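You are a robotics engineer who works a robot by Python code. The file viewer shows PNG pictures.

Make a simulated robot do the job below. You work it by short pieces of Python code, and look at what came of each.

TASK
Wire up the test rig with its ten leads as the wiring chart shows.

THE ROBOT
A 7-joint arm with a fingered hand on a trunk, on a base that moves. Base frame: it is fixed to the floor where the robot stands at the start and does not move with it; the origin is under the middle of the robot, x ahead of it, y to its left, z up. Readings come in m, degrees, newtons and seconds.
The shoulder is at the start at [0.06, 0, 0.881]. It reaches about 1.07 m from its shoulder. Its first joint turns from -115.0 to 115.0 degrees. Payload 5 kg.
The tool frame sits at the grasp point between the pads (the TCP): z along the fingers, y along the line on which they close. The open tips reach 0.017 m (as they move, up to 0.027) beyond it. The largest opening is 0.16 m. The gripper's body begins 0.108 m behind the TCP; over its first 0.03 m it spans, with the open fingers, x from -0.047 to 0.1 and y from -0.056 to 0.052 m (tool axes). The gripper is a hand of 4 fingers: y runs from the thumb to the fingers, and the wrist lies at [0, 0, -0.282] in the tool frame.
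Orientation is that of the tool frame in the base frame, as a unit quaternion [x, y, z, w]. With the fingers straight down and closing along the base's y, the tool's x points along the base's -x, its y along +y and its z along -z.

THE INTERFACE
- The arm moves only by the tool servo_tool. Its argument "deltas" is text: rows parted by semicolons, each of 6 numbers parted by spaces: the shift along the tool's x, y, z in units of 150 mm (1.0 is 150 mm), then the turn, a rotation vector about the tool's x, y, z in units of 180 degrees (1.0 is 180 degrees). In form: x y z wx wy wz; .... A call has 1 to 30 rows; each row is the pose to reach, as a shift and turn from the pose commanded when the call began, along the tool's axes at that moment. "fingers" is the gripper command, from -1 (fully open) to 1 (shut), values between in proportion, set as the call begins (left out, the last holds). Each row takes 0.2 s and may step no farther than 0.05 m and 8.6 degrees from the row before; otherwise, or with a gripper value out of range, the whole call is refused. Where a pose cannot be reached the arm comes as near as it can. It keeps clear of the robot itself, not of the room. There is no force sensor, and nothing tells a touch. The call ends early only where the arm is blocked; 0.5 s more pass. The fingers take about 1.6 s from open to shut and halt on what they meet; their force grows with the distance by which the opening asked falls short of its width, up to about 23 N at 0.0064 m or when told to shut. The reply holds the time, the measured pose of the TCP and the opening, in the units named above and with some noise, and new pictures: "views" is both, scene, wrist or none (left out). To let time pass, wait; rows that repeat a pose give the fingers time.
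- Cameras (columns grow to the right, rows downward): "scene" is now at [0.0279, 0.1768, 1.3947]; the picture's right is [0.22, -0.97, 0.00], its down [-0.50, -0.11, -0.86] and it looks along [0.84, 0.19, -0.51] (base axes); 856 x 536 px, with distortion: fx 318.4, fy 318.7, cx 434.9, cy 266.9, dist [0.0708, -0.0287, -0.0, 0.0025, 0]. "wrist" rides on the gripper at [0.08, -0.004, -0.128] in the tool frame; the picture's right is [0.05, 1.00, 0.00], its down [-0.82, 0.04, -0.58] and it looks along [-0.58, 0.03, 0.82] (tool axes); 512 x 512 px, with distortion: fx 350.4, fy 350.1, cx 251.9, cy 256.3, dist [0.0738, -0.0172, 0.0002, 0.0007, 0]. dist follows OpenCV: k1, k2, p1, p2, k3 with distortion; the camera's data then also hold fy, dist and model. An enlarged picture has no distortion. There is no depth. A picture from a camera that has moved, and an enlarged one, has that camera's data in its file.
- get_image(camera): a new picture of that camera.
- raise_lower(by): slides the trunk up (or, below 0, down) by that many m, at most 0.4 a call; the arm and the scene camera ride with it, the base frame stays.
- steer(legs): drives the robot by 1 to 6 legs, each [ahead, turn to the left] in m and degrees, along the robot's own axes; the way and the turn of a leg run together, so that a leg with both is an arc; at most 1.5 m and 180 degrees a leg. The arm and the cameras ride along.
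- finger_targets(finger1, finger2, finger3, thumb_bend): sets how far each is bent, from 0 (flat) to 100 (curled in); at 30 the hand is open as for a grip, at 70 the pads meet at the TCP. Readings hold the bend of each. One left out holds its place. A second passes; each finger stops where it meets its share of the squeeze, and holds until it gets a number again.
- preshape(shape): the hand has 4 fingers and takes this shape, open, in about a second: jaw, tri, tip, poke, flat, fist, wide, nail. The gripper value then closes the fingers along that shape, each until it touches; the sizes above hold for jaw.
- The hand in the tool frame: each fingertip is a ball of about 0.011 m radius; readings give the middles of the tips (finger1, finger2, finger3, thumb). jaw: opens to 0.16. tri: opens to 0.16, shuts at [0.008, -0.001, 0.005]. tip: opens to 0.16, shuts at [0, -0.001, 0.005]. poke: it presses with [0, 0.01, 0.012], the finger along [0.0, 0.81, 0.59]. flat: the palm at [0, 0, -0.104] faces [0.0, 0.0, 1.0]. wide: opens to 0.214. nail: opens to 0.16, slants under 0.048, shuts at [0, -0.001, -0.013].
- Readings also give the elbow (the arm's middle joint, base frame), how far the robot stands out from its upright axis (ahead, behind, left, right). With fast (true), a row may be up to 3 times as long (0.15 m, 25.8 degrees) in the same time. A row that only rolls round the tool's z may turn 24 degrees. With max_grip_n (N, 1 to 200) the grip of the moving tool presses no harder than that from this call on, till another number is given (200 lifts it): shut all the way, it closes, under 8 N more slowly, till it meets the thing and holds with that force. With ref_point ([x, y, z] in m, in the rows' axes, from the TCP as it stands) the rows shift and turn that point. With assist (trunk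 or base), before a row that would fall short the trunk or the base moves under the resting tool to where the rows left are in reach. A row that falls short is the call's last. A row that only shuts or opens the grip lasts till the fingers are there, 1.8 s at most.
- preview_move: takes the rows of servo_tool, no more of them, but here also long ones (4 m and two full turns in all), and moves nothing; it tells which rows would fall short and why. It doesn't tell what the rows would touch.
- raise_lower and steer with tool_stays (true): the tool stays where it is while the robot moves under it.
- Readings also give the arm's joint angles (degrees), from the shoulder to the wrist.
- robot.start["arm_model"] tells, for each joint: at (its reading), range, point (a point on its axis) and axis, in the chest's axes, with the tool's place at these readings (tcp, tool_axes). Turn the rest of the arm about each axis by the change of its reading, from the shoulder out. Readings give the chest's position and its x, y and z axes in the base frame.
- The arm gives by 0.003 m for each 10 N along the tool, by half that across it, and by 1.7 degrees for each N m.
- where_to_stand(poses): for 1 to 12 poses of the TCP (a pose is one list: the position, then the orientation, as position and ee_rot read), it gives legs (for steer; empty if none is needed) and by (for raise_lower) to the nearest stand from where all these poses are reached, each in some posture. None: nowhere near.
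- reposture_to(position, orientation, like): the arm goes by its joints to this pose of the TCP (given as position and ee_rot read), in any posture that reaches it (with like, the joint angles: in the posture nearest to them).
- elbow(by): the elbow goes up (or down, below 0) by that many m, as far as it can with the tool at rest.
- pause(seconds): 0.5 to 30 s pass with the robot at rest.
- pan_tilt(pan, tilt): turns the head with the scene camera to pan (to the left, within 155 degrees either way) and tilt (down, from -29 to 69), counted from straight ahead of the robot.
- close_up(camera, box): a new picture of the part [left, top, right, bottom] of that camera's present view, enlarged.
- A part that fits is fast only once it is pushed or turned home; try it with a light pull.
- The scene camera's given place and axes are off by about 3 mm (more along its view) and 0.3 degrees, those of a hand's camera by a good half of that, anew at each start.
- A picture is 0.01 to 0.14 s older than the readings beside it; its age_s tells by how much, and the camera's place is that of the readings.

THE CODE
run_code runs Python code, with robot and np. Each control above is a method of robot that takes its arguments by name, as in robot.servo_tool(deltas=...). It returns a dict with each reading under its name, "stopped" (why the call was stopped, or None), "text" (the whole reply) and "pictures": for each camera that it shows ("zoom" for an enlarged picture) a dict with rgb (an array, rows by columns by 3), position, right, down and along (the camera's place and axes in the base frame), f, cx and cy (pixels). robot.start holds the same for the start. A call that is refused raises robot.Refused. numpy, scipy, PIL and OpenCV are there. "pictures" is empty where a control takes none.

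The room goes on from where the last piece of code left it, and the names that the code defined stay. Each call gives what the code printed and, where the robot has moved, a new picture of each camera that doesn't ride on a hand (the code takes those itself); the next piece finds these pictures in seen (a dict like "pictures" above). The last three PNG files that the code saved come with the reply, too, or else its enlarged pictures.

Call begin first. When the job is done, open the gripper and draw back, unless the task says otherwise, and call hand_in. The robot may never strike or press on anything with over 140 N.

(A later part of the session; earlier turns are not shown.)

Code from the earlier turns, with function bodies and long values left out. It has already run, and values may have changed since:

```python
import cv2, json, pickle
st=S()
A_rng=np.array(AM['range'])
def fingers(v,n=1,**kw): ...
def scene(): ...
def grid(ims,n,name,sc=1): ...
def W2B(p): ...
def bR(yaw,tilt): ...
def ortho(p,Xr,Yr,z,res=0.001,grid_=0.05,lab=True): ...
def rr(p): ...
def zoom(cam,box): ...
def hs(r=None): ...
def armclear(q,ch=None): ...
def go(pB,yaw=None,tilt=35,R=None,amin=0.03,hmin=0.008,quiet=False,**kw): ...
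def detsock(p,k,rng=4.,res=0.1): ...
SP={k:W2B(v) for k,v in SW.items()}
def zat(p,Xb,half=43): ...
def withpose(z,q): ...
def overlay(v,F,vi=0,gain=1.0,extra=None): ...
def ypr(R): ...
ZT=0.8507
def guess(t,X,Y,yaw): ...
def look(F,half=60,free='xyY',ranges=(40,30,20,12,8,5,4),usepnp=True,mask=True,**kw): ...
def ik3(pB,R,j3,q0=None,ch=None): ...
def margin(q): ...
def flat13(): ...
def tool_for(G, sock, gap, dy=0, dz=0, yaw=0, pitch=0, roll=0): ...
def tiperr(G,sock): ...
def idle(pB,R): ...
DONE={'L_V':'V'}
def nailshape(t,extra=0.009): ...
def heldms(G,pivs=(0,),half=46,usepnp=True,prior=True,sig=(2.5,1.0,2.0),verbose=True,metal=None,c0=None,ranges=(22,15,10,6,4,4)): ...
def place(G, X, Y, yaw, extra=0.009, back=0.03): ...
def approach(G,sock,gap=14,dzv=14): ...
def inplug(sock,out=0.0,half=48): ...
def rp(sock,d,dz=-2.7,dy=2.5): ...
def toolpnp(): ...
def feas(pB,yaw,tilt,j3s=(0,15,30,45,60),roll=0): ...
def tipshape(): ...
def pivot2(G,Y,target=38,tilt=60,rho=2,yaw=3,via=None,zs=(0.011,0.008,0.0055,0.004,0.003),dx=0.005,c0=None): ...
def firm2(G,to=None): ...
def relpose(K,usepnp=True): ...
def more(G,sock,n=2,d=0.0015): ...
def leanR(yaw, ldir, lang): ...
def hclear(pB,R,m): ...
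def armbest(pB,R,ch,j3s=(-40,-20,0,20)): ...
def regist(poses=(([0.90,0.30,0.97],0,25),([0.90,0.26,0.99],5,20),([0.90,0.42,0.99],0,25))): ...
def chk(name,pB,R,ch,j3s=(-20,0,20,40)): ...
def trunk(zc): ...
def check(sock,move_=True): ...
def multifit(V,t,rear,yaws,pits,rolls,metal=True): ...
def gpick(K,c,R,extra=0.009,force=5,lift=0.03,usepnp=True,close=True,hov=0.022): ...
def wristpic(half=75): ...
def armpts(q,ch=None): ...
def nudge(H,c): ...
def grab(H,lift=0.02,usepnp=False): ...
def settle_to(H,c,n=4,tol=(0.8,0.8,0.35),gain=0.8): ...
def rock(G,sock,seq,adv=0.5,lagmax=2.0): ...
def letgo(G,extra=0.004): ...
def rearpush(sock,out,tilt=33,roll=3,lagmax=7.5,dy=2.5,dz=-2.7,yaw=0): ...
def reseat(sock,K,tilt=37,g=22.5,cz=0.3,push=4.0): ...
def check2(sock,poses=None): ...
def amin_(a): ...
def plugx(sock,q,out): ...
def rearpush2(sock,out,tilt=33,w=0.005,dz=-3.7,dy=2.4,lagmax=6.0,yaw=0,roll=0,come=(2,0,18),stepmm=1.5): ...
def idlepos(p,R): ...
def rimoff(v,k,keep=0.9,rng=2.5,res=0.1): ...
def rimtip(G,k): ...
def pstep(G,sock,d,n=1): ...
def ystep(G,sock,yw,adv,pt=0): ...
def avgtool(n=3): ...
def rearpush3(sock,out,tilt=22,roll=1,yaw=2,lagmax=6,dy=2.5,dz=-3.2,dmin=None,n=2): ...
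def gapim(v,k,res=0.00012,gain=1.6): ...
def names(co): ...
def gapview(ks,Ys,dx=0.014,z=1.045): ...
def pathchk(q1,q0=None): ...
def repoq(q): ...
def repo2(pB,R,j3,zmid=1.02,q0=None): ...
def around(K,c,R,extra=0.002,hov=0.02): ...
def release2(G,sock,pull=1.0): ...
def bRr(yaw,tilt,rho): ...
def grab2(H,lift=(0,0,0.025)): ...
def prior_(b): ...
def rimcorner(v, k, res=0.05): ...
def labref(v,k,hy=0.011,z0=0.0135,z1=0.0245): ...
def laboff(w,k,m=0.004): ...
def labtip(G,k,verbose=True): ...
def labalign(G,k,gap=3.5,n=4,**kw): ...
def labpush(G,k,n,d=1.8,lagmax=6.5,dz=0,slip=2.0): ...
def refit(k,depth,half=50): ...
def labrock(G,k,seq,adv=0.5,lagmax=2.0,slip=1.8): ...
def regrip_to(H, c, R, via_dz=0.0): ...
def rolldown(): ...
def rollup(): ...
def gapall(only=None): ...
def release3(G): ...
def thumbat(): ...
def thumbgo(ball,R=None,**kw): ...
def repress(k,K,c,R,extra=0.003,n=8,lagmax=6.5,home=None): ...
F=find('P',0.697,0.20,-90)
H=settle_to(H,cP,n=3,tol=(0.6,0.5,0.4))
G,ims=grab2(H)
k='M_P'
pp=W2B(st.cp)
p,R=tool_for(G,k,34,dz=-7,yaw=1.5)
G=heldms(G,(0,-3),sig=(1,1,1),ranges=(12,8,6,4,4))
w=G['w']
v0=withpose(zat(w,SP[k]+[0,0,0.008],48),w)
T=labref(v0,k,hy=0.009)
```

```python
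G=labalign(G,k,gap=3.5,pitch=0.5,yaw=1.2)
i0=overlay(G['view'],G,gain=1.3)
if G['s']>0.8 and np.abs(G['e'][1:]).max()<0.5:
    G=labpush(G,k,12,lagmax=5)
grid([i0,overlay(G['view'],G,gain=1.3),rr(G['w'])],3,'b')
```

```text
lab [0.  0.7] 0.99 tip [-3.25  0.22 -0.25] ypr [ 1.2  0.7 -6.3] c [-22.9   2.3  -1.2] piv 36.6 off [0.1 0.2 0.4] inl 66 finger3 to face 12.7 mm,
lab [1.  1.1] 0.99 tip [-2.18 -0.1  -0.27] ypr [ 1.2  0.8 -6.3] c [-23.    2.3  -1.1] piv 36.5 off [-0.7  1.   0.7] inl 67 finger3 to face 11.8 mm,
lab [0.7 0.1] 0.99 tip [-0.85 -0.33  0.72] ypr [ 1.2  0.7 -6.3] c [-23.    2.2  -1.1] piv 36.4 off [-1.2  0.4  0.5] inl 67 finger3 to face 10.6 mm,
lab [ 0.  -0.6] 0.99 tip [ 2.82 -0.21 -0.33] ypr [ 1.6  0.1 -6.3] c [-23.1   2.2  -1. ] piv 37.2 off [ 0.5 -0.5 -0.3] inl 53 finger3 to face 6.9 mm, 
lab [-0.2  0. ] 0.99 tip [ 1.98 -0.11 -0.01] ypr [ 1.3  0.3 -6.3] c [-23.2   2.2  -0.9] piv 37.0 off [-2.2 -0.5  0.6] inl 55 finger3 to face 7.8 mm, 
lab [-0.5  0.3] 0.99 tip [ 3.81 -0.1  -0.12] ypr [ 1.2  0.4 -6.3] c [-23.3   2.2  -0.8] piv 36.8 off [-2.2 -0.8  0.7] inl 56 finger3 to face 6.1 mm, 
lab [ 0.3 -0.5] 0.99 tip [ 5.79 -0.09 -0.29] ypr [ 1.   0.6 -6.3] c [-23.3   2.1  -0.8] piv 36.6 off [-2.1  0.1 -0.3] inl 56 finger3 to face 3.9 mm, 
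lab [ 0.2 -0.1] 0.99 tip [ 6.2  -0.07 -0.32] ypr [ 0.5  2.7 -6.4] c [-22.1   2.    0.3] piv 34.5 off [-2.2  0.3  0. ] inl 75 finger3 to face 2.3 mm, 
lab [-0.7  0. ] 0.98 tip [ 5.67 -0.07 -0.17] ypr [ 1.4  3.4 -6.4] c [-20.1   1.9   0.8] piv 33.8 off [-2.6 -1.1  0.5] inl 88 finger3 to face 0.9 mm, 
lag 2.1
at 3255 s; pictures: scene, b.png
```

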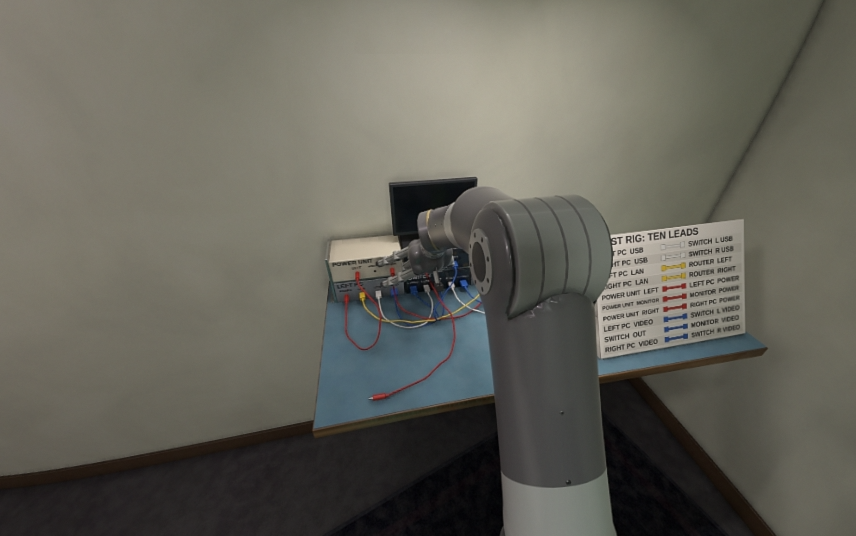

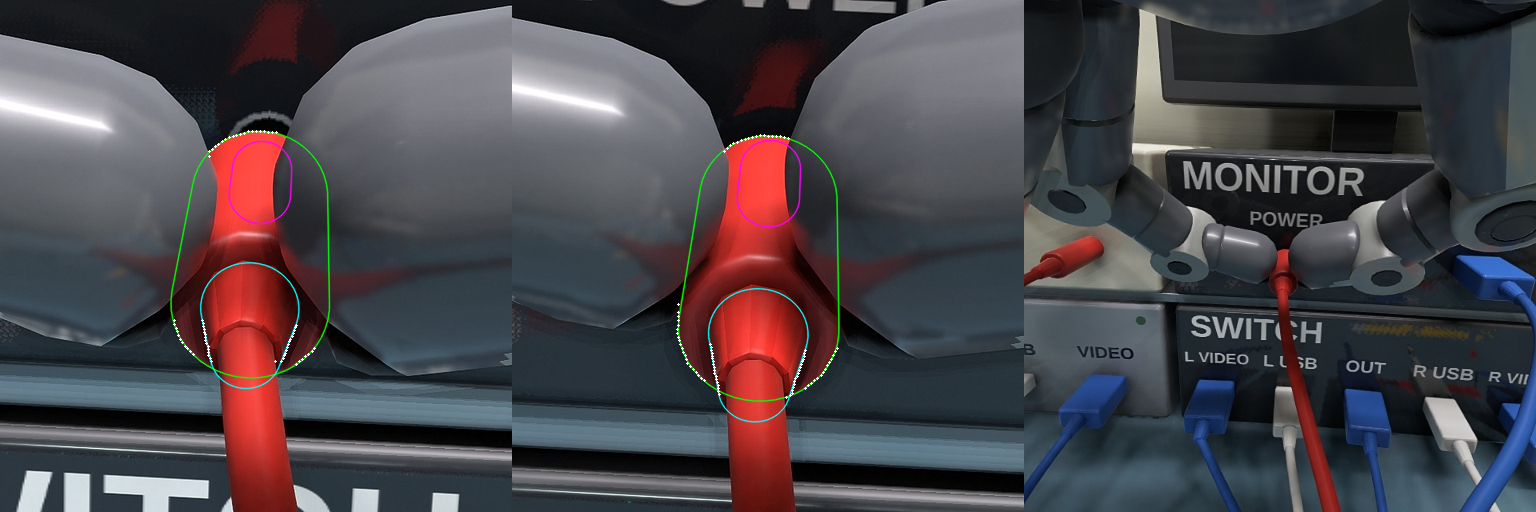

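```python
release3(G)
Y=SP[k][1]
K,ims=check2(k,poses=(([0.93,Y,1.01],0,15),([0.92,Y-0.033,1.01],20,22)))
s=scene(); 
z=zoom('scene',[310,300,490,440]) if False else None
grid(ims,2,'b')
```

```text
P front [0.989  0.513  0.9529] yaw,pitchup,roll [1.5 3.2 0. ] med 0.49 inl 281/321
M_P [-4.3 -0.  -0.2]
at 3266 s; pictures: scene, b.png
```

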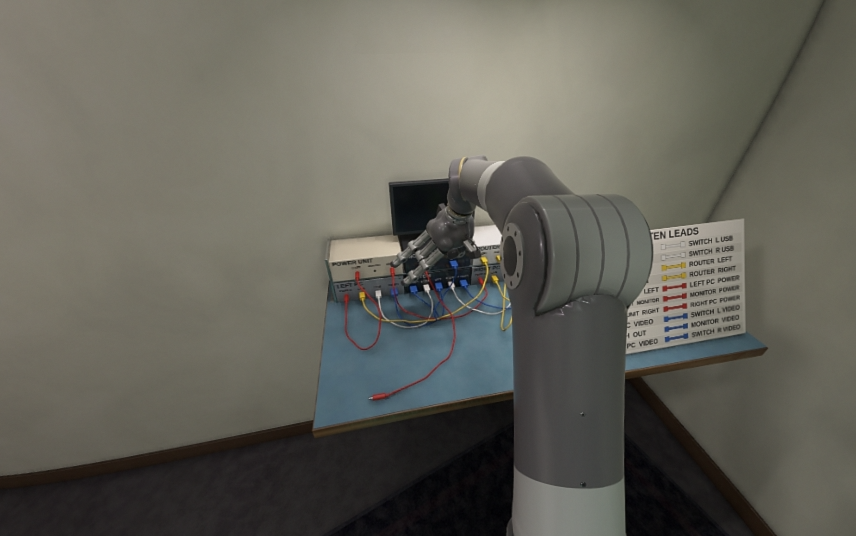

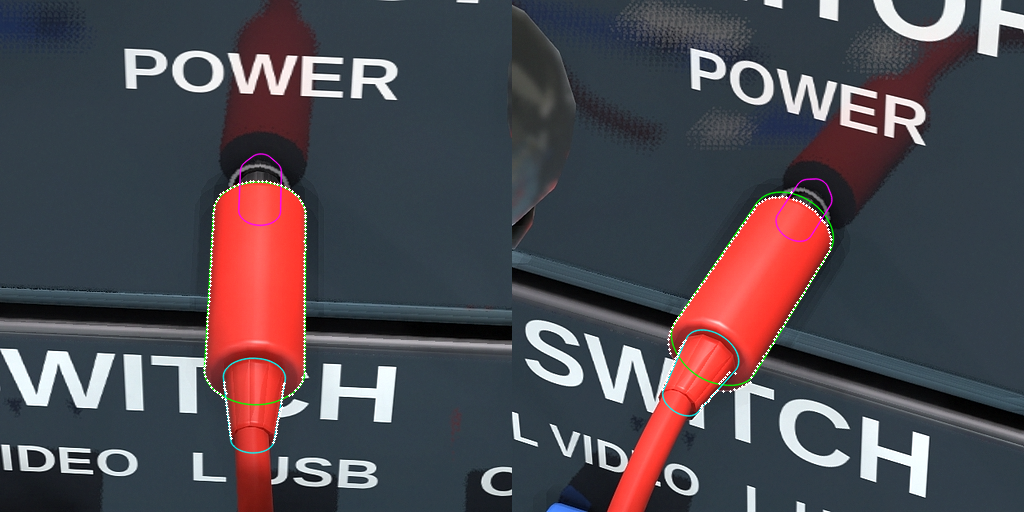

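```python
def repress2(k,K,c,R,extra=0.003,n=8,lagmax=5,home=11.6,d=0.0013,keepyaw=0.):
    H=around(K,c,R,extra=extra); H=settle_to(H,c,n=3,tol=(0.7,0.5,0.5)); print(idle(W2B(st.cp),st.cR),np.round(st.r['joint angles'])); ims=[overlay(H['view'],H,gain=1.3)]
    if not(H['inl']>85 and np.abs(H['c']-c).max()<1.2): print('CHECK'); grid(ims+[rr(H['w'])],2,'b'); return H
    fingers(1,2,max_grip_n=200); flat13()
    G=heldms(H,(0,-3),sig=(1,1,1),ranges=(12,8,6,4,4)); print(np.round(tiperr(G,k),1)); yw,pit,_=ypr(G['R'])
    G=rock(G,k,[((keepyaw-yw)*0.7,-pit*0.7)],adv=0); c00=G['c'].copy(); off0=G['off'][0]
    for i in range(n):
        G=more(G,k,1,d); lag=off0-G['off'][0]
        if lag>lagmax or np.abs(G['c']-c00).max()>1.8 or (tiperr(G,k)[0]>home and lag>2.5): break
    print(ypr(G['R']),idle(W2B(G['tool'][0]),G['tool'][1])); grid(ims+[overlay(G['view'],G,gain=1.3),rr(G['w'])],3,'b'); return G
G=repress2(k,K,(-23.3,2.4,-2.3),bRr(1.5,40,0),n=9,keepyaw=0.7)
```

```text
ypr [ 1.5  2.6 -0. ] inl 145/145 c [-23.2   2.   -3.3] piv 37.4 side -0.1 roll -0.0 off [-0.7  0.2  1.1] pnp 0
ypr [1.5 2.7 0.1] inl 135/136 c [-22.9   3.   -2.3] piv 37.3 side -0.1 roll 0.0 off [-0.2 -0.2  0.7] pnp 0
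ypr [ 1.5  2.7 -0. ] inl 139/140 c [-23.    2.1  -2.4] piv 37.3 side -0.1 roll 0.0 off [-0.1 -1.   0.9] pnp 0
finger3 to face 6.4 mm, finger1 over bench 81.3 mm [ -2.  21.  -1. 102.  -1.  20. -99.]
ypr [1.1 4.2 0.1] inl 68/69 c [-22.9   1.6  -1.4] piv 35.8 side -0.4 roll 0.0 off [ 0.6 -0.9 -0.5] pnp 0
[ 5.4 -0.5 -0.8]
  yw -0.3 pt -2.9 s 0.0 tip [3.8 0.  0.7] ypr [1.2 1.5 0.3] c [-23.1   1.6  -1.3] piv 35.8 off [-1.1 -0.5  1.2]
tip [ 3.5  0.8 -0.1] off [-2.9  0.4  0.2] c [-23.2   1.6  -1.3] piv 35.4
tip [ 3.9  0.8 -0.1] off [-3.9  0.4  0. ] c [-23.3   1.6  -1.2] piv 35.1
tip [ 4.9 -0.9  1. ] off [-4.2 -1.3  1.1] c [-23.4   1.6  -1.2] piv 34.6
tip [ 8.4 -0.6  1.4] off [-2.  -1.1  1.2] c [-23.5   1.6  -1.2] piv 34.2
tip [ 7.5 -1.   2. ] off [-4.4 -1.4  1.8] c [-23.6   1.6  -1.1] piv 34.4
tip [ 9.4 -0.7  0. ] off [-3.8 -1.2  0.1] c [-23.7   1.6  -1.1] piv 34.5
tip [8.9 0.7 0.3] off [-5.8 -0.   0.7] c [-23.8   1.5  -1. ] piv 34.9
tip [9.1 0.7 0.3] off [-7.  -0.1  0.6] c [-23.9   1.5  -0.9] piv 34.7
[1.3 2.4 0.3] finger3 to face -0.3 mm, finger1 over bench 84.6 mm
at 3293 s; pictures: scene, b.png
```

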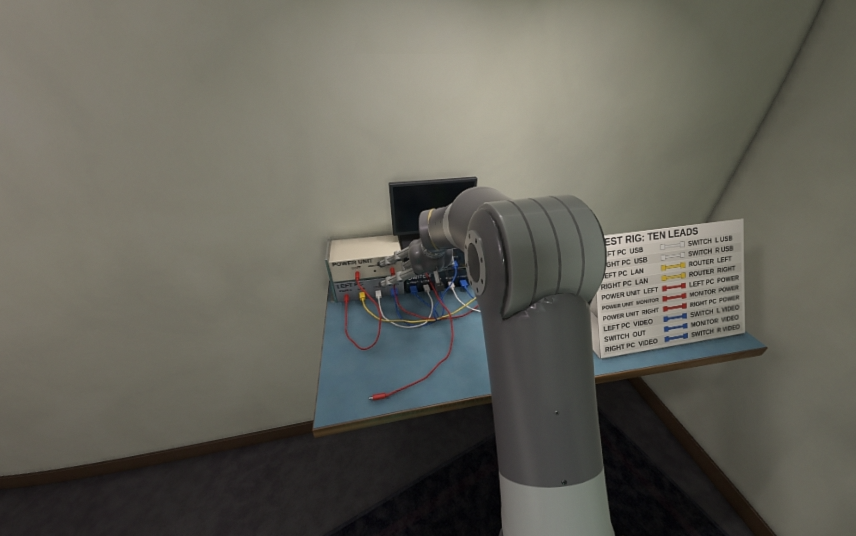

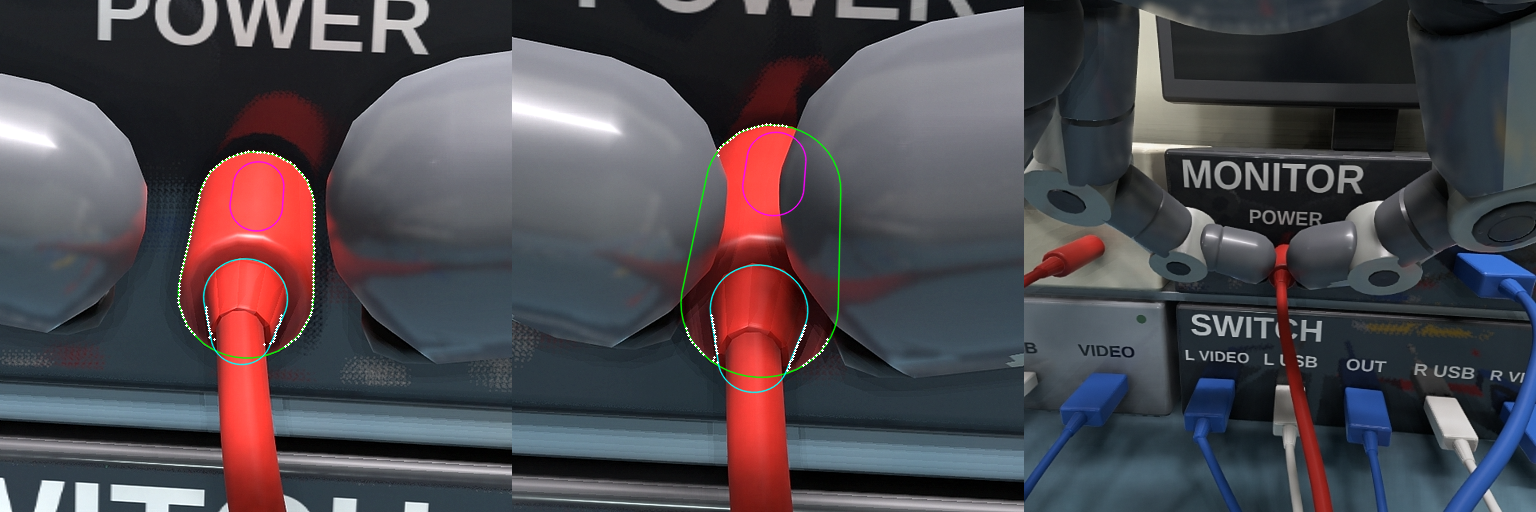

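```python
G=rock(G,k,[(0.8,-0.7),(1.4,-1.2)],adv=0)
release3(G)
K,ims=check2(k,poses=(([0.93,Y,1.01],0,15),([0.92,Y-0.033,1.01],20,22)))
grid(ims,2,'b')
```

```text
yw 0.8 pt -0.7 s 0.0 tip [ 9.2 -0.2 -0.6] ypr [1.4 1.6 0.3] c [-24.    1.5  -0.9] piv 34.8 off [-7.  -0.8  0.1]
  yw 1.4 pt -1.2 s 0.0 tip [12.6  0.  -0.2] ypr [0.6 2.9 0.1] c [-23.    1.3   0.5] piv 32.9 off [-2.6 -0.1  1. ]
P front [0.9939 0.5134 0.9533] yaw,pitchup,roll [0.6 1.8 0. ] med 0.38 inl 286/311
M_P [0.6 0.4 0.1]
at 3309 s; pictures: scene, b.png
```

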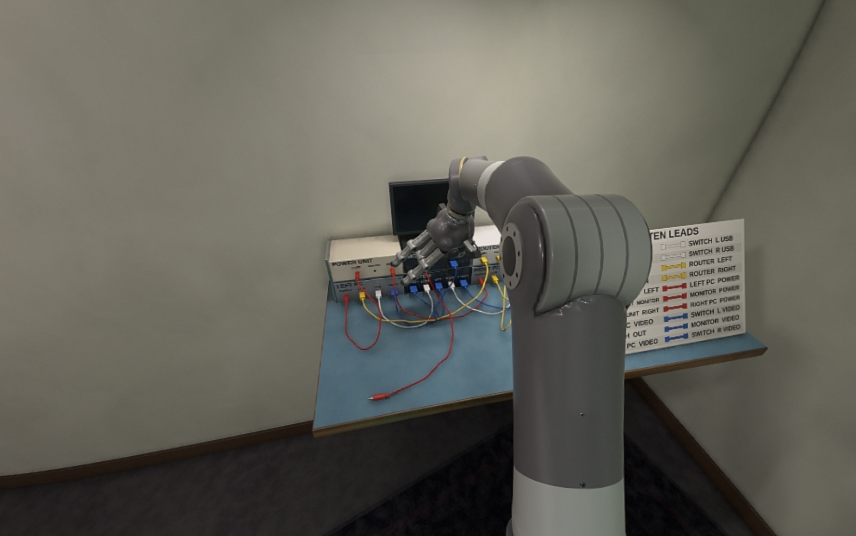

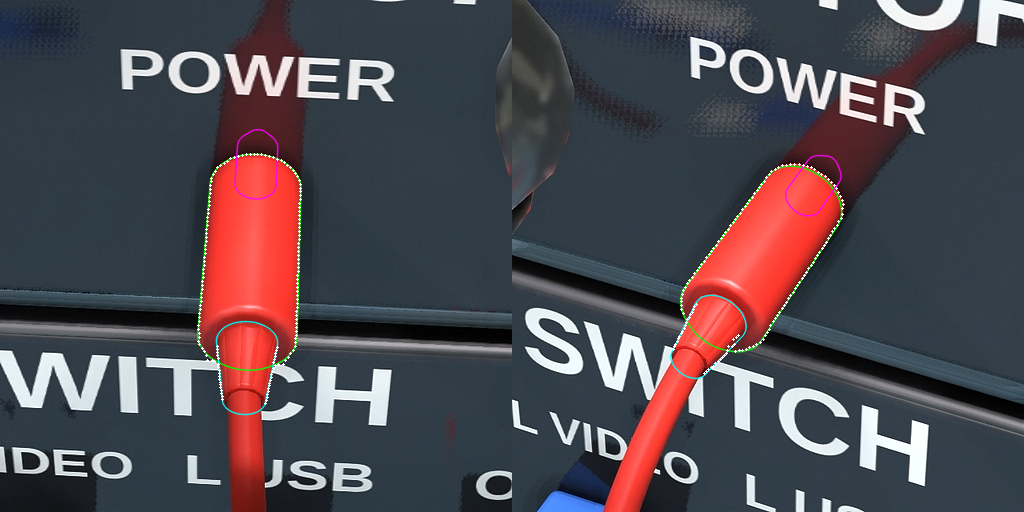

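```python
DONE[k]='P'
go([0.86,0.48,1.06],10,20,step=0.02)
s=scene(); z=zoom('scene',[310,290,490,440])
im=ortho(z,(0.60,0.95),(0.45,0.82),ZT+0.006,res=0.0005)
grid([im],1,'b')
for yw,tl,rho in ((92,0,0),(85,30,5),(80,40,6.3),(85,40,6.3),(92,40,6.3),(92,30,5)):
    s_=''
    for j3 in (70,85,100,115):
        q=ik3([0.655,0.67,0.858],bRr(yw,tl,rho),j3)
        s_+=' | none' if q is None else ' | %s m%d %d'%(np.round(q).astype(int).tolist(),margin(q),armclear(q)[1]*1000)
    print(yw,tl,s_)
print(A_rng)
```

```text
at [0.8576 0.4807 1.0586] q [   6.   11.    2.   91.  -14.   68. -126.] arm ('mon', 0.223) err [-2.4  0.7 -1.4]
92 0  | [38, 23, 70, 121, -44, 64, -152] m19 163 | [45, 39, 85, 121, -65, 75, -141] m26 163 | [43, 67, 100, 121, -98, 104, -136] m26 163 | [35, 94, 115, 121, -143, 150, -157] m13 50
85 30  | [58, 25, 70, 127, -2, 48, 176] m-3 136 | [65, 43, 85, 127, -33, 50, -158] m14 136 | [64, 75, 100, 127, -76, 74, -134] m20 136 | [55, 104, 115, 127, -110, 109, -136] m20 42
80 40  | [64, 28, 70, 131, 12, 43, 165] m6 116 | [71, 48, 85, 131, -25, 41, -160] m12 116 | [116, -40, 100, 131, 45, 104, 102] m-21 116 | [125, -24, 115, 131, 45, 84, 115] m-12 116
85 40  | [63, 32, 70, 128, 5, 47, 166] m6 116 | [70, 52, 85, 128, -30, 47, -162] m9 116 | [68, 84, 100, 128, -76, 71, -137] m18 116 | [126, -27, 115, 128, 42, 90, 109] m-13 116
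92 40  | [61, 36, 70, 124, -4, 52, 166] m6 116 | [67, 56, 85, 124, -36, 55, -167] m5 116 | [65, 85, 100, 124, -75, 77, -146] m22 116 | [127, -32, 115, 124, 37, 97, 102] m-14 116
92 30  | [56, 29, 70, 124, -9, 53, 173] m-1 136 | [63, 47, 85, 124, -38, 56, -163] m9 136 | [61, 77, 100, 124, -77, 79, -143] m23 136 | [53, 104, 115, 124, -109, 112, -145] m23 35
[[-112.  112.]
 [ -18.  155.]
 [-147.  147.]
 [   2.  147.]
 [-164.  164.]
 [-164.  164.]
 [-172.  172.]]
at 3310 s; pictures: scene, b.png
```

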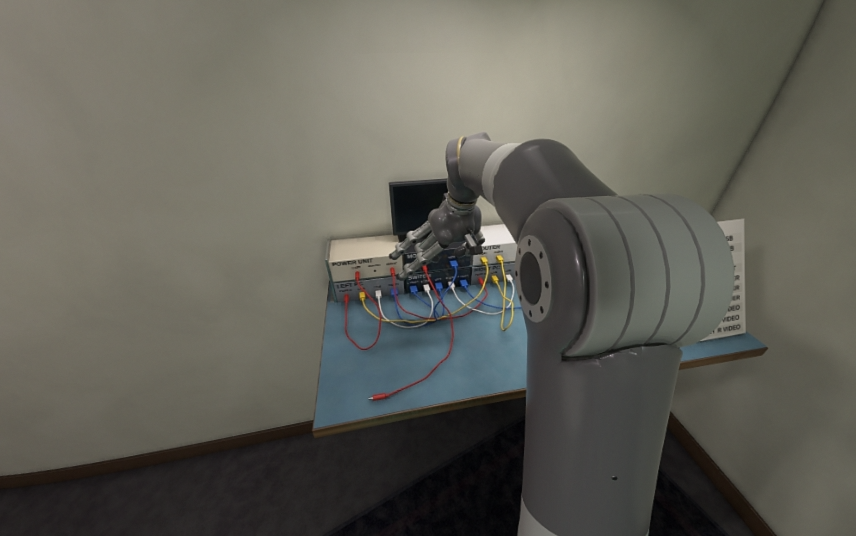

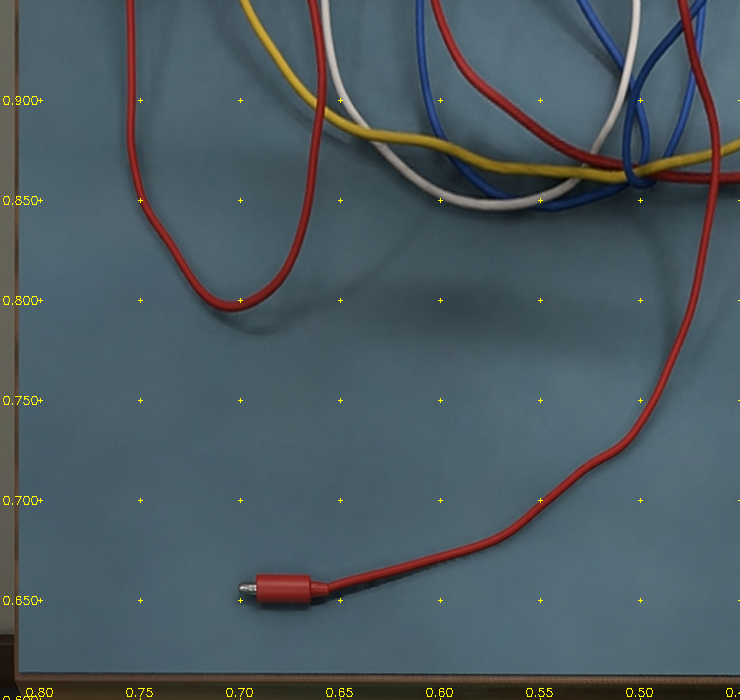

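```python
go([0.76,0.58,1.06],20,15,step=0.02)
nailshape('P',0.009); flat13()
repo2([0.665,0.66,0.98],bR(80,15),100)
print(np.round(st.r['joint angles']),W2B(np.array(st.r['elbow'])))
R_=bRr(89,20,0); go([0.655,0.676,0.90],R=R_,step=0.015,hmin=-0.01)
F=look(guess('P',0.656,0.692,89),62,ranges=(50,35,25,15,10,6,4),usepnp=False)
grid([overlay(F['view'],F,gain=1.3),rr(F['w'])],2,'b'); print(np.round(st.r['joint angles']))
```

```text
at [0.7608 0.58   1.0604] q [   0.    1.    7.  102.  -16.   73. -125.] arm ('mon', 0.303) err [0.8 0.  0.4]
Traceback (most recent call last):
  File "code349", line 3, in <module>
    repo2([0.665,0.66,0.98],bR(80,15),100)
    ~~~~~^^^^^^^^^^^^^^^^^^^^^^^^^^^^^^^^^
  File "code250", line 6, in repo2
    qb=ik3(pB,R,j3,q0=q0); qc=np.array(st.r['joint angles']); qm=(qb+qc)/2; c,C=chest(); pp,RR=fk(qm); p=C@pp+c; p[2]=max(p[2],zmid); qm,_=ik(p,C@RR,qm)
                                                                  ~~^~~
TypeError: unsupported operand type(s) for +: 'NoneType' and 'float'
at 3318 s; pictures: scene
```

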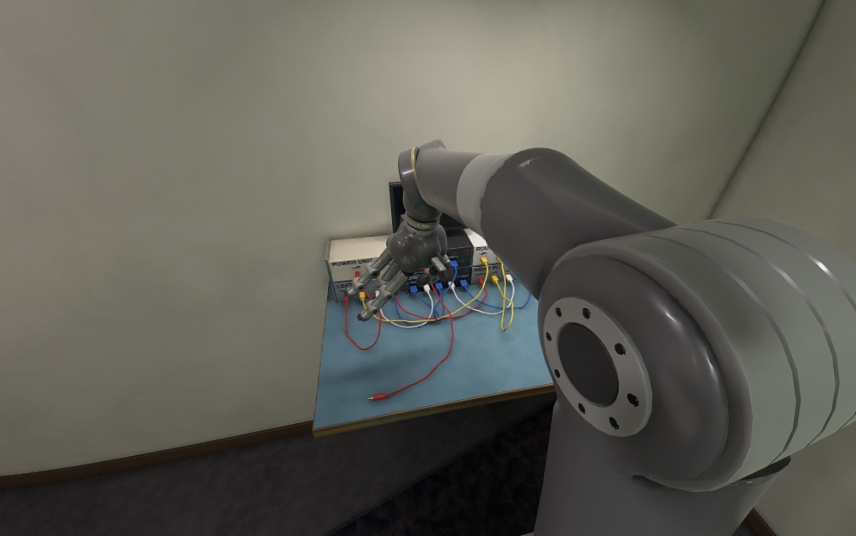

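```python
for pB,R_ in (([0.665,0.66,0.98],bR(80,15)),([0.66,0.67,0.94],bR(85,20)),([0.655,0.676,0.90],bRr(89,20,0)),([0.655,0.67,0.855],bRr(89,40,0))):
    print(pB)
    for j3 in (85,95,100,105,110,115,120):
        q=ik3(pB,R_,j3,q0=[62,60,j3,120,-70,80,-140])
        print('   ',j3,None if q is None else (np.round(q).astype(int).tolist(),round(margin(q)),armclear(q)))
```

```text
[0.665, 0.66, 0.98]
    85 None
    95 None
    100 None
    105 ([68, 38, 105, 116, -51, 78, -145], 27, ('table', 0.278))
    110 ([61, 53, 110, 116, -70, 89, -136], 31, ('table', 0.278))
    115 ([56, 65, 115, 116, -85, 102, -133], 31, ('chart', 0.249))
    120 ([50, 75, 120, 116, -99, 115, -133], 27, ('chart', 0.191))
[0.66, 0.67, 0.94]
    85 ([72, 5, 85, 121, 0, 63, 171], 1, ('table', 0.233))
    95 ([72, 23, 95, 121, -23, 61, -167], 5, ('table', 0.233))
    100 ([69, 38, 100, 121, -43, 66, -150], 22, ('table', 0.233))
    105 ([64, 52, 105, 121, -62, 76, -140], 26, ('table', 0.233))
    110 ([59, 65, 110, 121, -78, 88, -135], 26, ('table', 0.233))
    115 ([55, 76, 115, 121, -92, 101, -133], 26, ('table', 0.193))
    120 ([50, 85, 120, 121, -104, 114, -135], 26, ('table', 0.128))
[0.655, 0.676, 0.9]
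    85 ([64, 22, 85, 124, -19, 55, -171], 1, ('table', 0.193))
    95 ([64, 41, 95, 124, -47, 62, -150], 22, ('table', 0.193))
    100 ([62, 53, 100, 124, -63, 71, -141], 23, ('table', 0.193))
    105 ([59, 66, 105, 124, -78, 82, -136], 23, ('table', 0.193))
    110 ([55, 77, 110, 124, -91, 95, -135], 23, ('table', 0.185))
    115 ([51, 87, 115, 124, -103, 108, -136], 23, ('table', 0.117))
    120 ([46, 95, 120, 124, -115, 121, -140], 23, ('table', 0.06))
[0.655, 0.67, 0.855]
    85 ([70, 50, 85, 130, -29, 43, -169], 3, ('table', 0.114))
    95 ([70, 72, 95, 130, -63, 57, -146], 17, ('table', 0.114))
    100 ([69, 84, 100, 130, -78, 69, -141], 17, ('table', 0.114))
    105 ([66, 95, 105, 130, -90, 81, -139], 17, ('table', 0.112))
    110 ([63, 104, 110, 130, -100, 92, -140], 17, ('table', 0.068))
    115 ([60, 112, 115, 130, -109, 103, -143], 17, ('table', 0.037))
    120 ([56, 119, 120, 130, -118, 114, -147], 17, ('table', 0.011))
at 3318 s; pictures: none, as the robot has not moved
```

```python
repo2([0.665,0.66,0.98],bR(80,15),111,q0=[61,53,110,116,-70,89,-136])
print(np.round(st.r['joint angles']),W2B(np.array(st.r['elbow'])))
R_=bRr(89,20,0); go([0.655,0.672,0.895],R=R_,step=0.015,hmin=-0.01)
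F=look(guess('P',0.656,0.692,89),62,ranges=(50,35,25,15,10,6,4),usepnp=False)
grid([overlay(F['view'],F,gain=1.3),rr(F['w'])],2,'b'); print(np.round(st.r['joint angles']))
```

```text
to [0.6663 0.6416 1.02  ] [  35.   18.   64.   96.  -46.  107. -147.] 24.82359091160211 0.288 0.136
   at [0.667  0.6411 1.02  ] q [  34.   17.   62.   97.  -44.  105. -147.] [ 0.7 -0.3  0. ]
to [0.6651 0.66   0.9804] [  60.   56.  111.  116.  -73.   92. -135.] 31.09935439345503 0.249 0.075
   at [0.6643 0.6599 0.9809] q [  61.   54.  110.  116.  -71.   89. -135.] [-0.8 -0.2  0.5]
[  61.   54.  110.  116.  -71.   89. -135.] [0.44   0.2568 1.2267]
at [0.6556 0.6725 0.8956] q [  60.   63.  103.  125.  -75.   78. -136.] arm ('table', 0.181) err [0.6 0.5 0.6]
P front [0.6501 0.6912 0.8567] yaw,pitchup,roll [89.5 -0.   0. ] med 0.37 inl 169/174
[  60.   63.  103.  125.  -75.   78. -136.]
at 3326 s; pictures: scene, b.png
```

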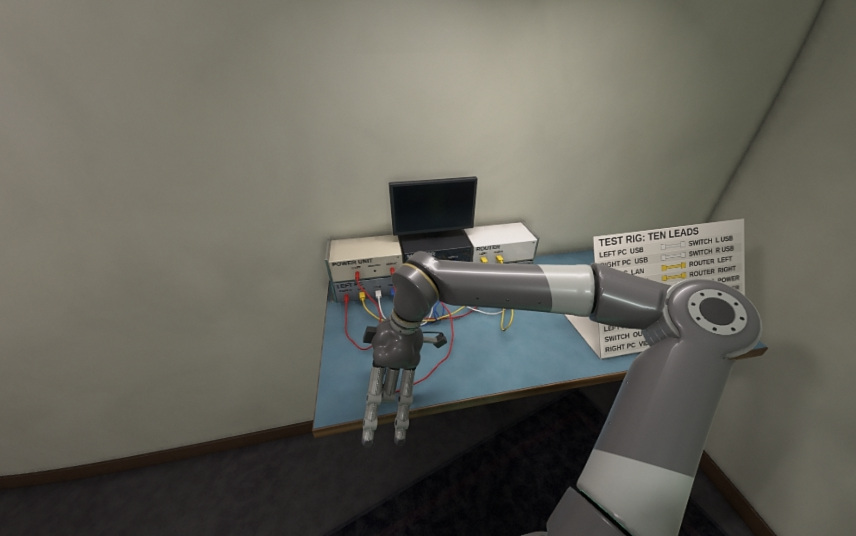

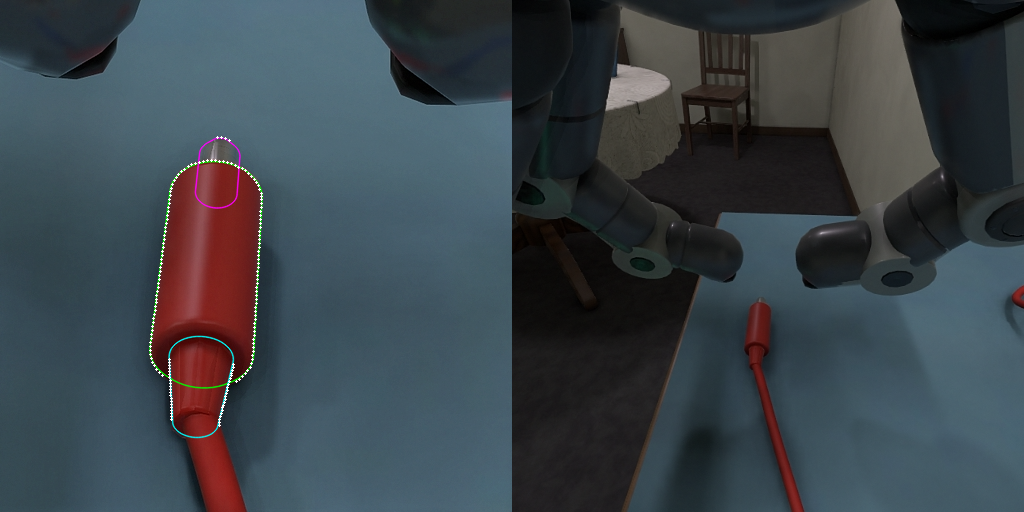

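```python
cP=(-22.6,2.4,-2.7)
H=gpick(F,cP,bRr(89.5,40,0),usepnp=False,close=False,extra=0.002)
H=settle_to(H,cP,n=3,tol=(0.6,0.5,0.4)); print(np.round(st.r['joint angles']))
grid([overlay(H['view'],H,gain=1.3),rr(H['w'])],2,'b')
```

```text
grasp err [-0.  -0.8 -0.3] 0
ypr [89.4  0.3 -0.1] inl 122/124 c [-23.2   1.6  -2.9] piv 39.4 side -0.0 roll -0.0 off [-2.2 -1.3  0.3] pnp 0
ypr [89.4  0.5  0.1] inl 111/114 c [-23.4   2.5  -2.9] piv 39.2 side -0.0 roll -0.0 off [-2.7 -1.1  0.7] pnp 0
ypr [89.4  0.5  0. ] inl 119/125 c [-22.3   2.3  -3. ] piv 39.3 side -0.0 roll 0.0 off [-1.2 -0.1 -0.6] pnp 0
[  70.   82.   99.  131.  -76.   66. -141.]
at 3334 s; pictures: scene, b.png
```

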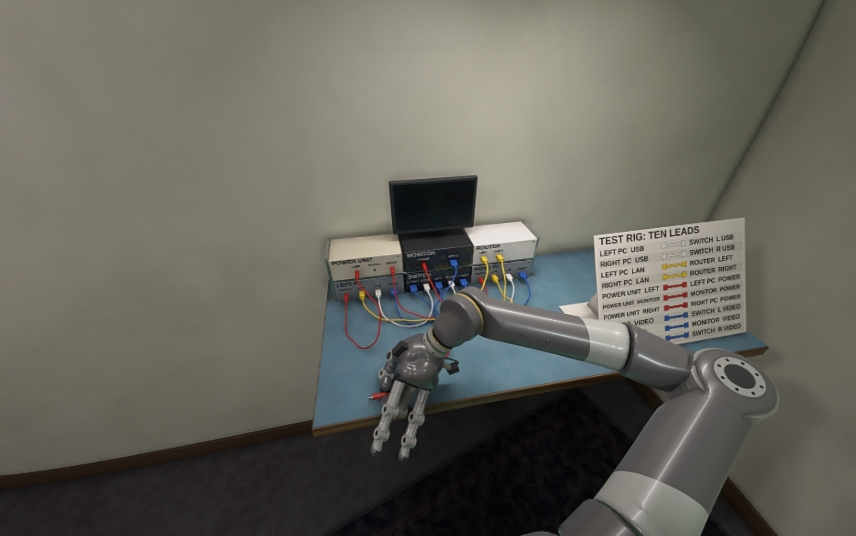

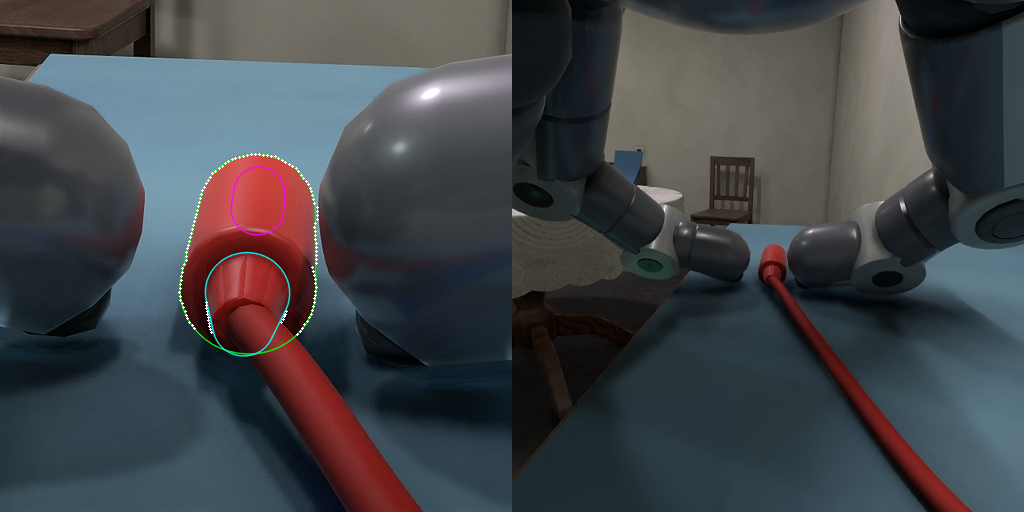

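```python
G,ims=grab2(H)
grid(ims+[rr(G['w'])],3,'b')
```

```text
ypr [88.1  0.5  0. ] inl 46/47 c [-22.3   1.8  -2.7] piv 39.3 side -1.4 roll 0.0 off [-1.2 -0.3 -0.3] pnp 0
w 0.0036 bend [26.0, 74.0, 17.0, 60.0] [[0.0289, 0.0958, 0.0043], [-0.0003, 0.0123, -0.0122], [-0.0308, 0.1047, 0.0009], [-0.0005, -0.0145, -0.0137]]
ypr [88.3  1.2  0.1] inl 51/52 c [-22.5   1.8  -2.5] piv 38.6 side -1.1 roll 0.0 off [-2.1 -1.6  0.1] pnp 0
w 0.1295 bend [0.0, 74.0, 0.0, 60.0] [[0.0303, 0.1263, -0.0166], [-0.0003, 0.0123, -0.0122], [-0.03, 0.1259, -0.0159], [-0.0005, -0.0145, -0.0137]]
at 3341 s; pictures: scene, b.png
```

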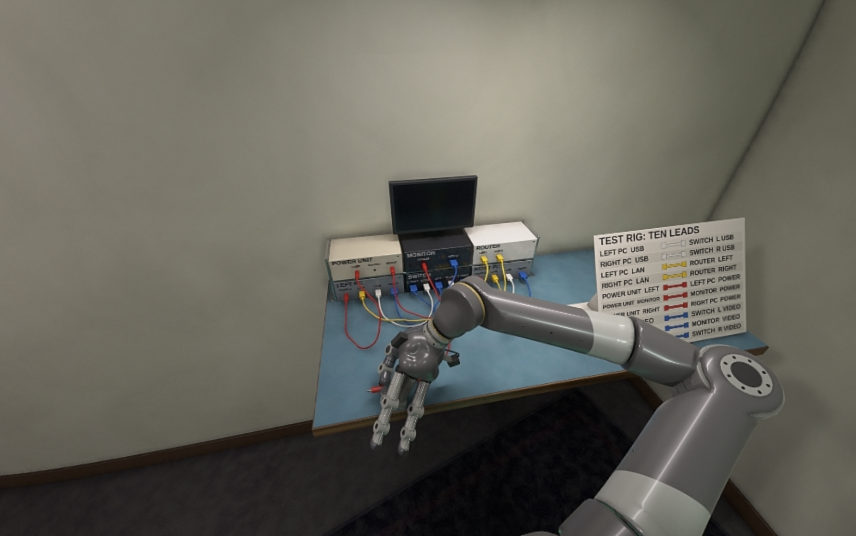

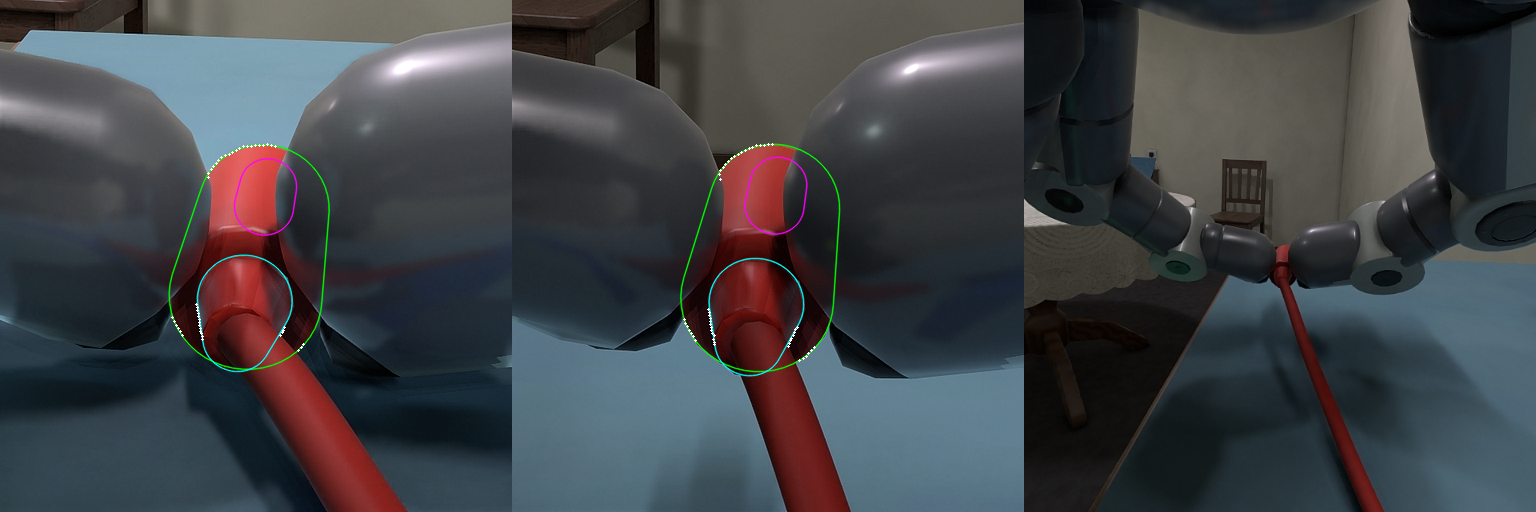

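```python
k='PU_M'
go([0.665,0.66,0.935],R=bRr(80,38,0),step=0.012,astep=3,hmin=-0.01)
go([0.74,0.66,0.99],R=bRr(45,38,0),step=0.015,astep=4)
go([0.82,0.66,1.0],R=bRr(12,38,0),step=0.015,astep=4)
p,R=tool_for(G,k,80,dz=10,yaw=1.5); print(p)
go(p,R=R,step=0.012,astep=3)
G=heldms(G,(0,-3),sig=(1,1,1),ranges=(12,8,6,4,4)); print(np.round(tiperr(G,k),1),ypr(G['R']))
grid([overlay(G['view'],G,gain=1.3),rr(G['w'])],2,'b')
```

```text
at [0.6637 0.6588 0.9355] q [  72.   74.  109.  128.  -71.   69. -132.] arm ('table', 0.191) err [-1.3 -1.2  0.5]
at [0.7399 0.6612 0.99  ] q [ 72.  59. 112. 127. -81.  59. -85.] arm ('table', 0.247) err [-0.1  1.2  0. ]
at [0.8195 0.6604 0.9999] q [ 59.  40. 100. 118. -91.  60. -45.] arm ('table', 0.257) err [-0.5  0.4 -0.1]
[0.8818 0.6593 0.9606]
at [0.8824 0.6588 0.9594] q [ 44.  40.  83. 111. -99.  60. -33.] arm ('rig', 0.215) err [ 0.6 -0.4 -1.2]
ypr [ 1.6  0.3 -0.1] inl 57/59 c [-22.7   1.8  -2.3] piv 38.3 side -1.2 roll 0.0 off [ 0.6 -0.7 -0.9] pnp 1
[-79.2  -0.7   9.1] [ 1.6  0.3 -0.1]
at 3349 s; pictures: scene, b.png
```

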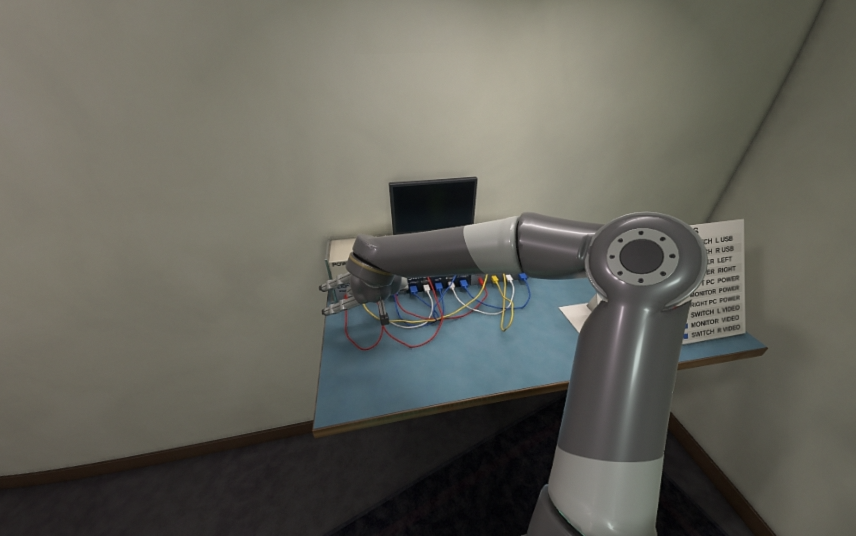

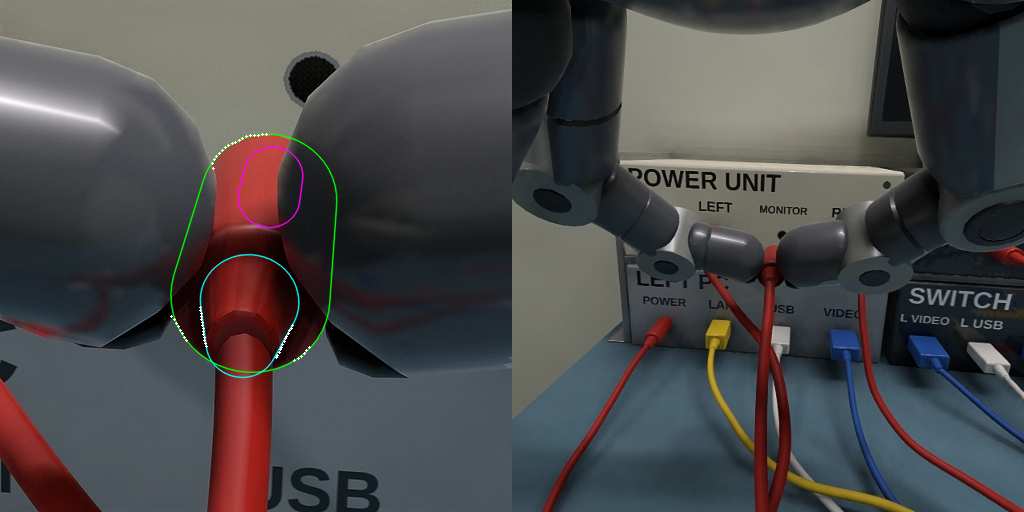

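```python
p,R=tool_for(G,k,36,dz=-6,yaw=0.6); go(p,R=R,step=0.008,hmin=-0.03)
G=heldms(G,(0,-3),sig=(1,1,1),ranges=(12,8,6,4,4)); print(np.round(tiperr(G,k),1),ypr(G['R']))
w=G['w']; v0=withpose(zat(w,SP[k]+[0,0,0.008],48),w)
ds=detsock(v0,k,rng=3); print(ds[1:], SP[k]); print(idlepos(W2B(st.cp),st.cR))
T=labref(v0,k,hy=0.009)
G=labalign(G,k,gap=3.5,pitch=0.3,yaw=0.6)
grid([overlay(G['view'],G,gain=1.3),v0['rgb'],rr(G['w']),np.repeat(cv2.resize(T,None,fx=2,fy=2)[...,None],3,2).astype(np.uint8)],2,'b')
```

```text
at [0.9257 0.661  0.9448] q [  38.   44.   77.  104. -101.   60.  -36.] arm ('rig', 0.169) err [ 0.1  1.2 -0. ]
ypr [ 0.9  0.5 -0. ] inl 57/59 c [-22.9   1.8  -2.2] piv 38.2 side -1.3 roll 0.0 off [0.7 0.3 1.6] pnp 1
[-35.1   0.5  -4.2] [ 0.9  0.5 -0. ]
(1.1374017000198364, array([0.9933, 0.6585, 0.9551])) [0.9933 0.6583 0.9531]
[array([0.8875, 0.7849, 0.939 ]), array([0.9179, 0.6718, 0.9546]), array([0.9353, 0.786 , 0.9759]), array([0.918 , 0.645 , 0.9559])]
lab [ 1.4 -0.7] 0.98 tip [-3.68  0.25 -0.14] ypr [ 1.   0.6 -0.1] c [-23.    1.8  -2.2] piv 38.0 off [-0.3  1.4 -0.9] inl 60 finger3 to face 16.5 mm,
at 3354 s; pictures: scene, b.png
```

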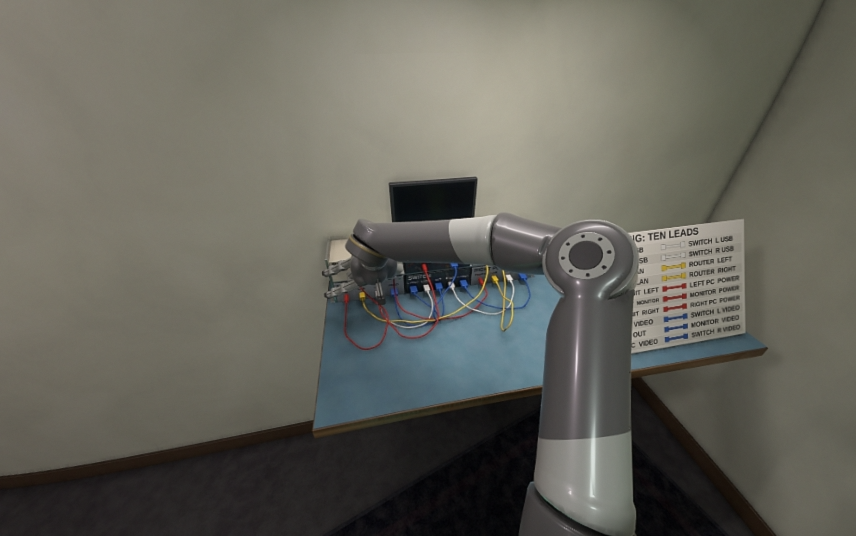

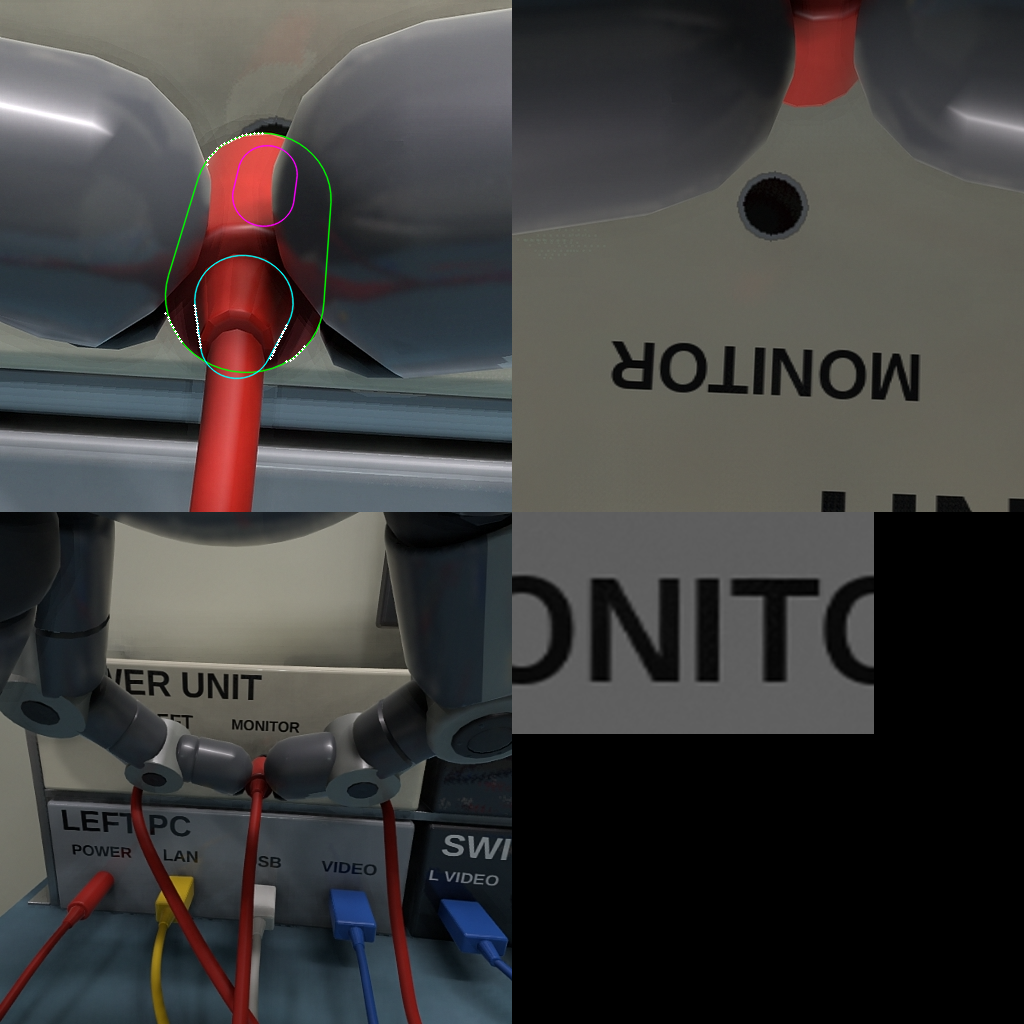

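```python
G=labpush(G,k,13,lagmax=5.5,d=1.7)
grid([overlay(G['view'],G,gain=1.3),rr(G['w'])],2,'b')
```

```text
lab [0.5 0.8] 0.98 tip [-1.51  0.07 -0.33] ypr [ 1.   0.7 -0. ] c [-23.1   1.7  -2.1] piv 37.9 off [0.1 0.5 0.3] inl 60 finger3 to face 14.4 mm,
lab [-0.8  0.8] 0.97 tip [0.97 0.73 0.4 ] ypr [ 0.9  0.8 -0.1] c [-23.2   1.7  -2.1] piv 37.9 off [ 0.8 -0.1  0.8] inl 60 finger3 to face 11.9 mm,
lab [-0.7 -0.1] 0.96 tip [ 2.18  0.38 -0.2 ] ypr [ 1.   0.8 -0.1] c [-23.2   1.7  -2. ] piv 37.9 off [ 0.3  0.  -0.4] inl 58 finger3 to face 10.5 mm,
lab [-0.2  0.6] 0.95 tip [ 2.02 -0.   -0.29] ypr [ 0.9  0.4 -0.1] c [-23.3   1.7  -1.9] piv 38.1 off [-1.7  0.2  0.5] inl 58 finger3 to face 10.8 mm,
lab [ 0.1 -0.1] 0.97 tip [ 4.39  0.15 -0.49] ypr [ 1.2  0.1 -0.1] c [-23.4   1.7  -1.9] piv 38.5 off [-1.1  0.5 -0.2] inl 58 finger3 to face 8.9 mm, 
lab [-0.9 -0.5] 0.97 tip [ 5.34  0.12 -0.55] ypr [ 1.1 -0.7 -0.1] c [-23.4   1.8  -1.9] piv 39.3 off [-1.9 -0.4 -0.2] inl 68 finger3 to face 7.9 mm, 
lab [-1.5 -0.3] 0.98 tip [ 7.31  0.11 -0.66] ypr [ 0.9 -1.1 -0.1] c [-23.4   1.7  -1.8] piv 39.7 off [-1.6 -1.   0.3] inl 67 finger3 to face 6.0 mm, 
lab [-1.4  0.7] 0.98 tip [ 7.15  0.28 -0.59] ypr [ 2.4  2.7 -0.1] c [-21.    1.8  -0. ] piv 35.9 off [-1.1 -1.4  1.1] inl 79 finger3 to face 3.8 mm, 
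lag 0.6
at 3363 s; pictures: scene, b.png
```

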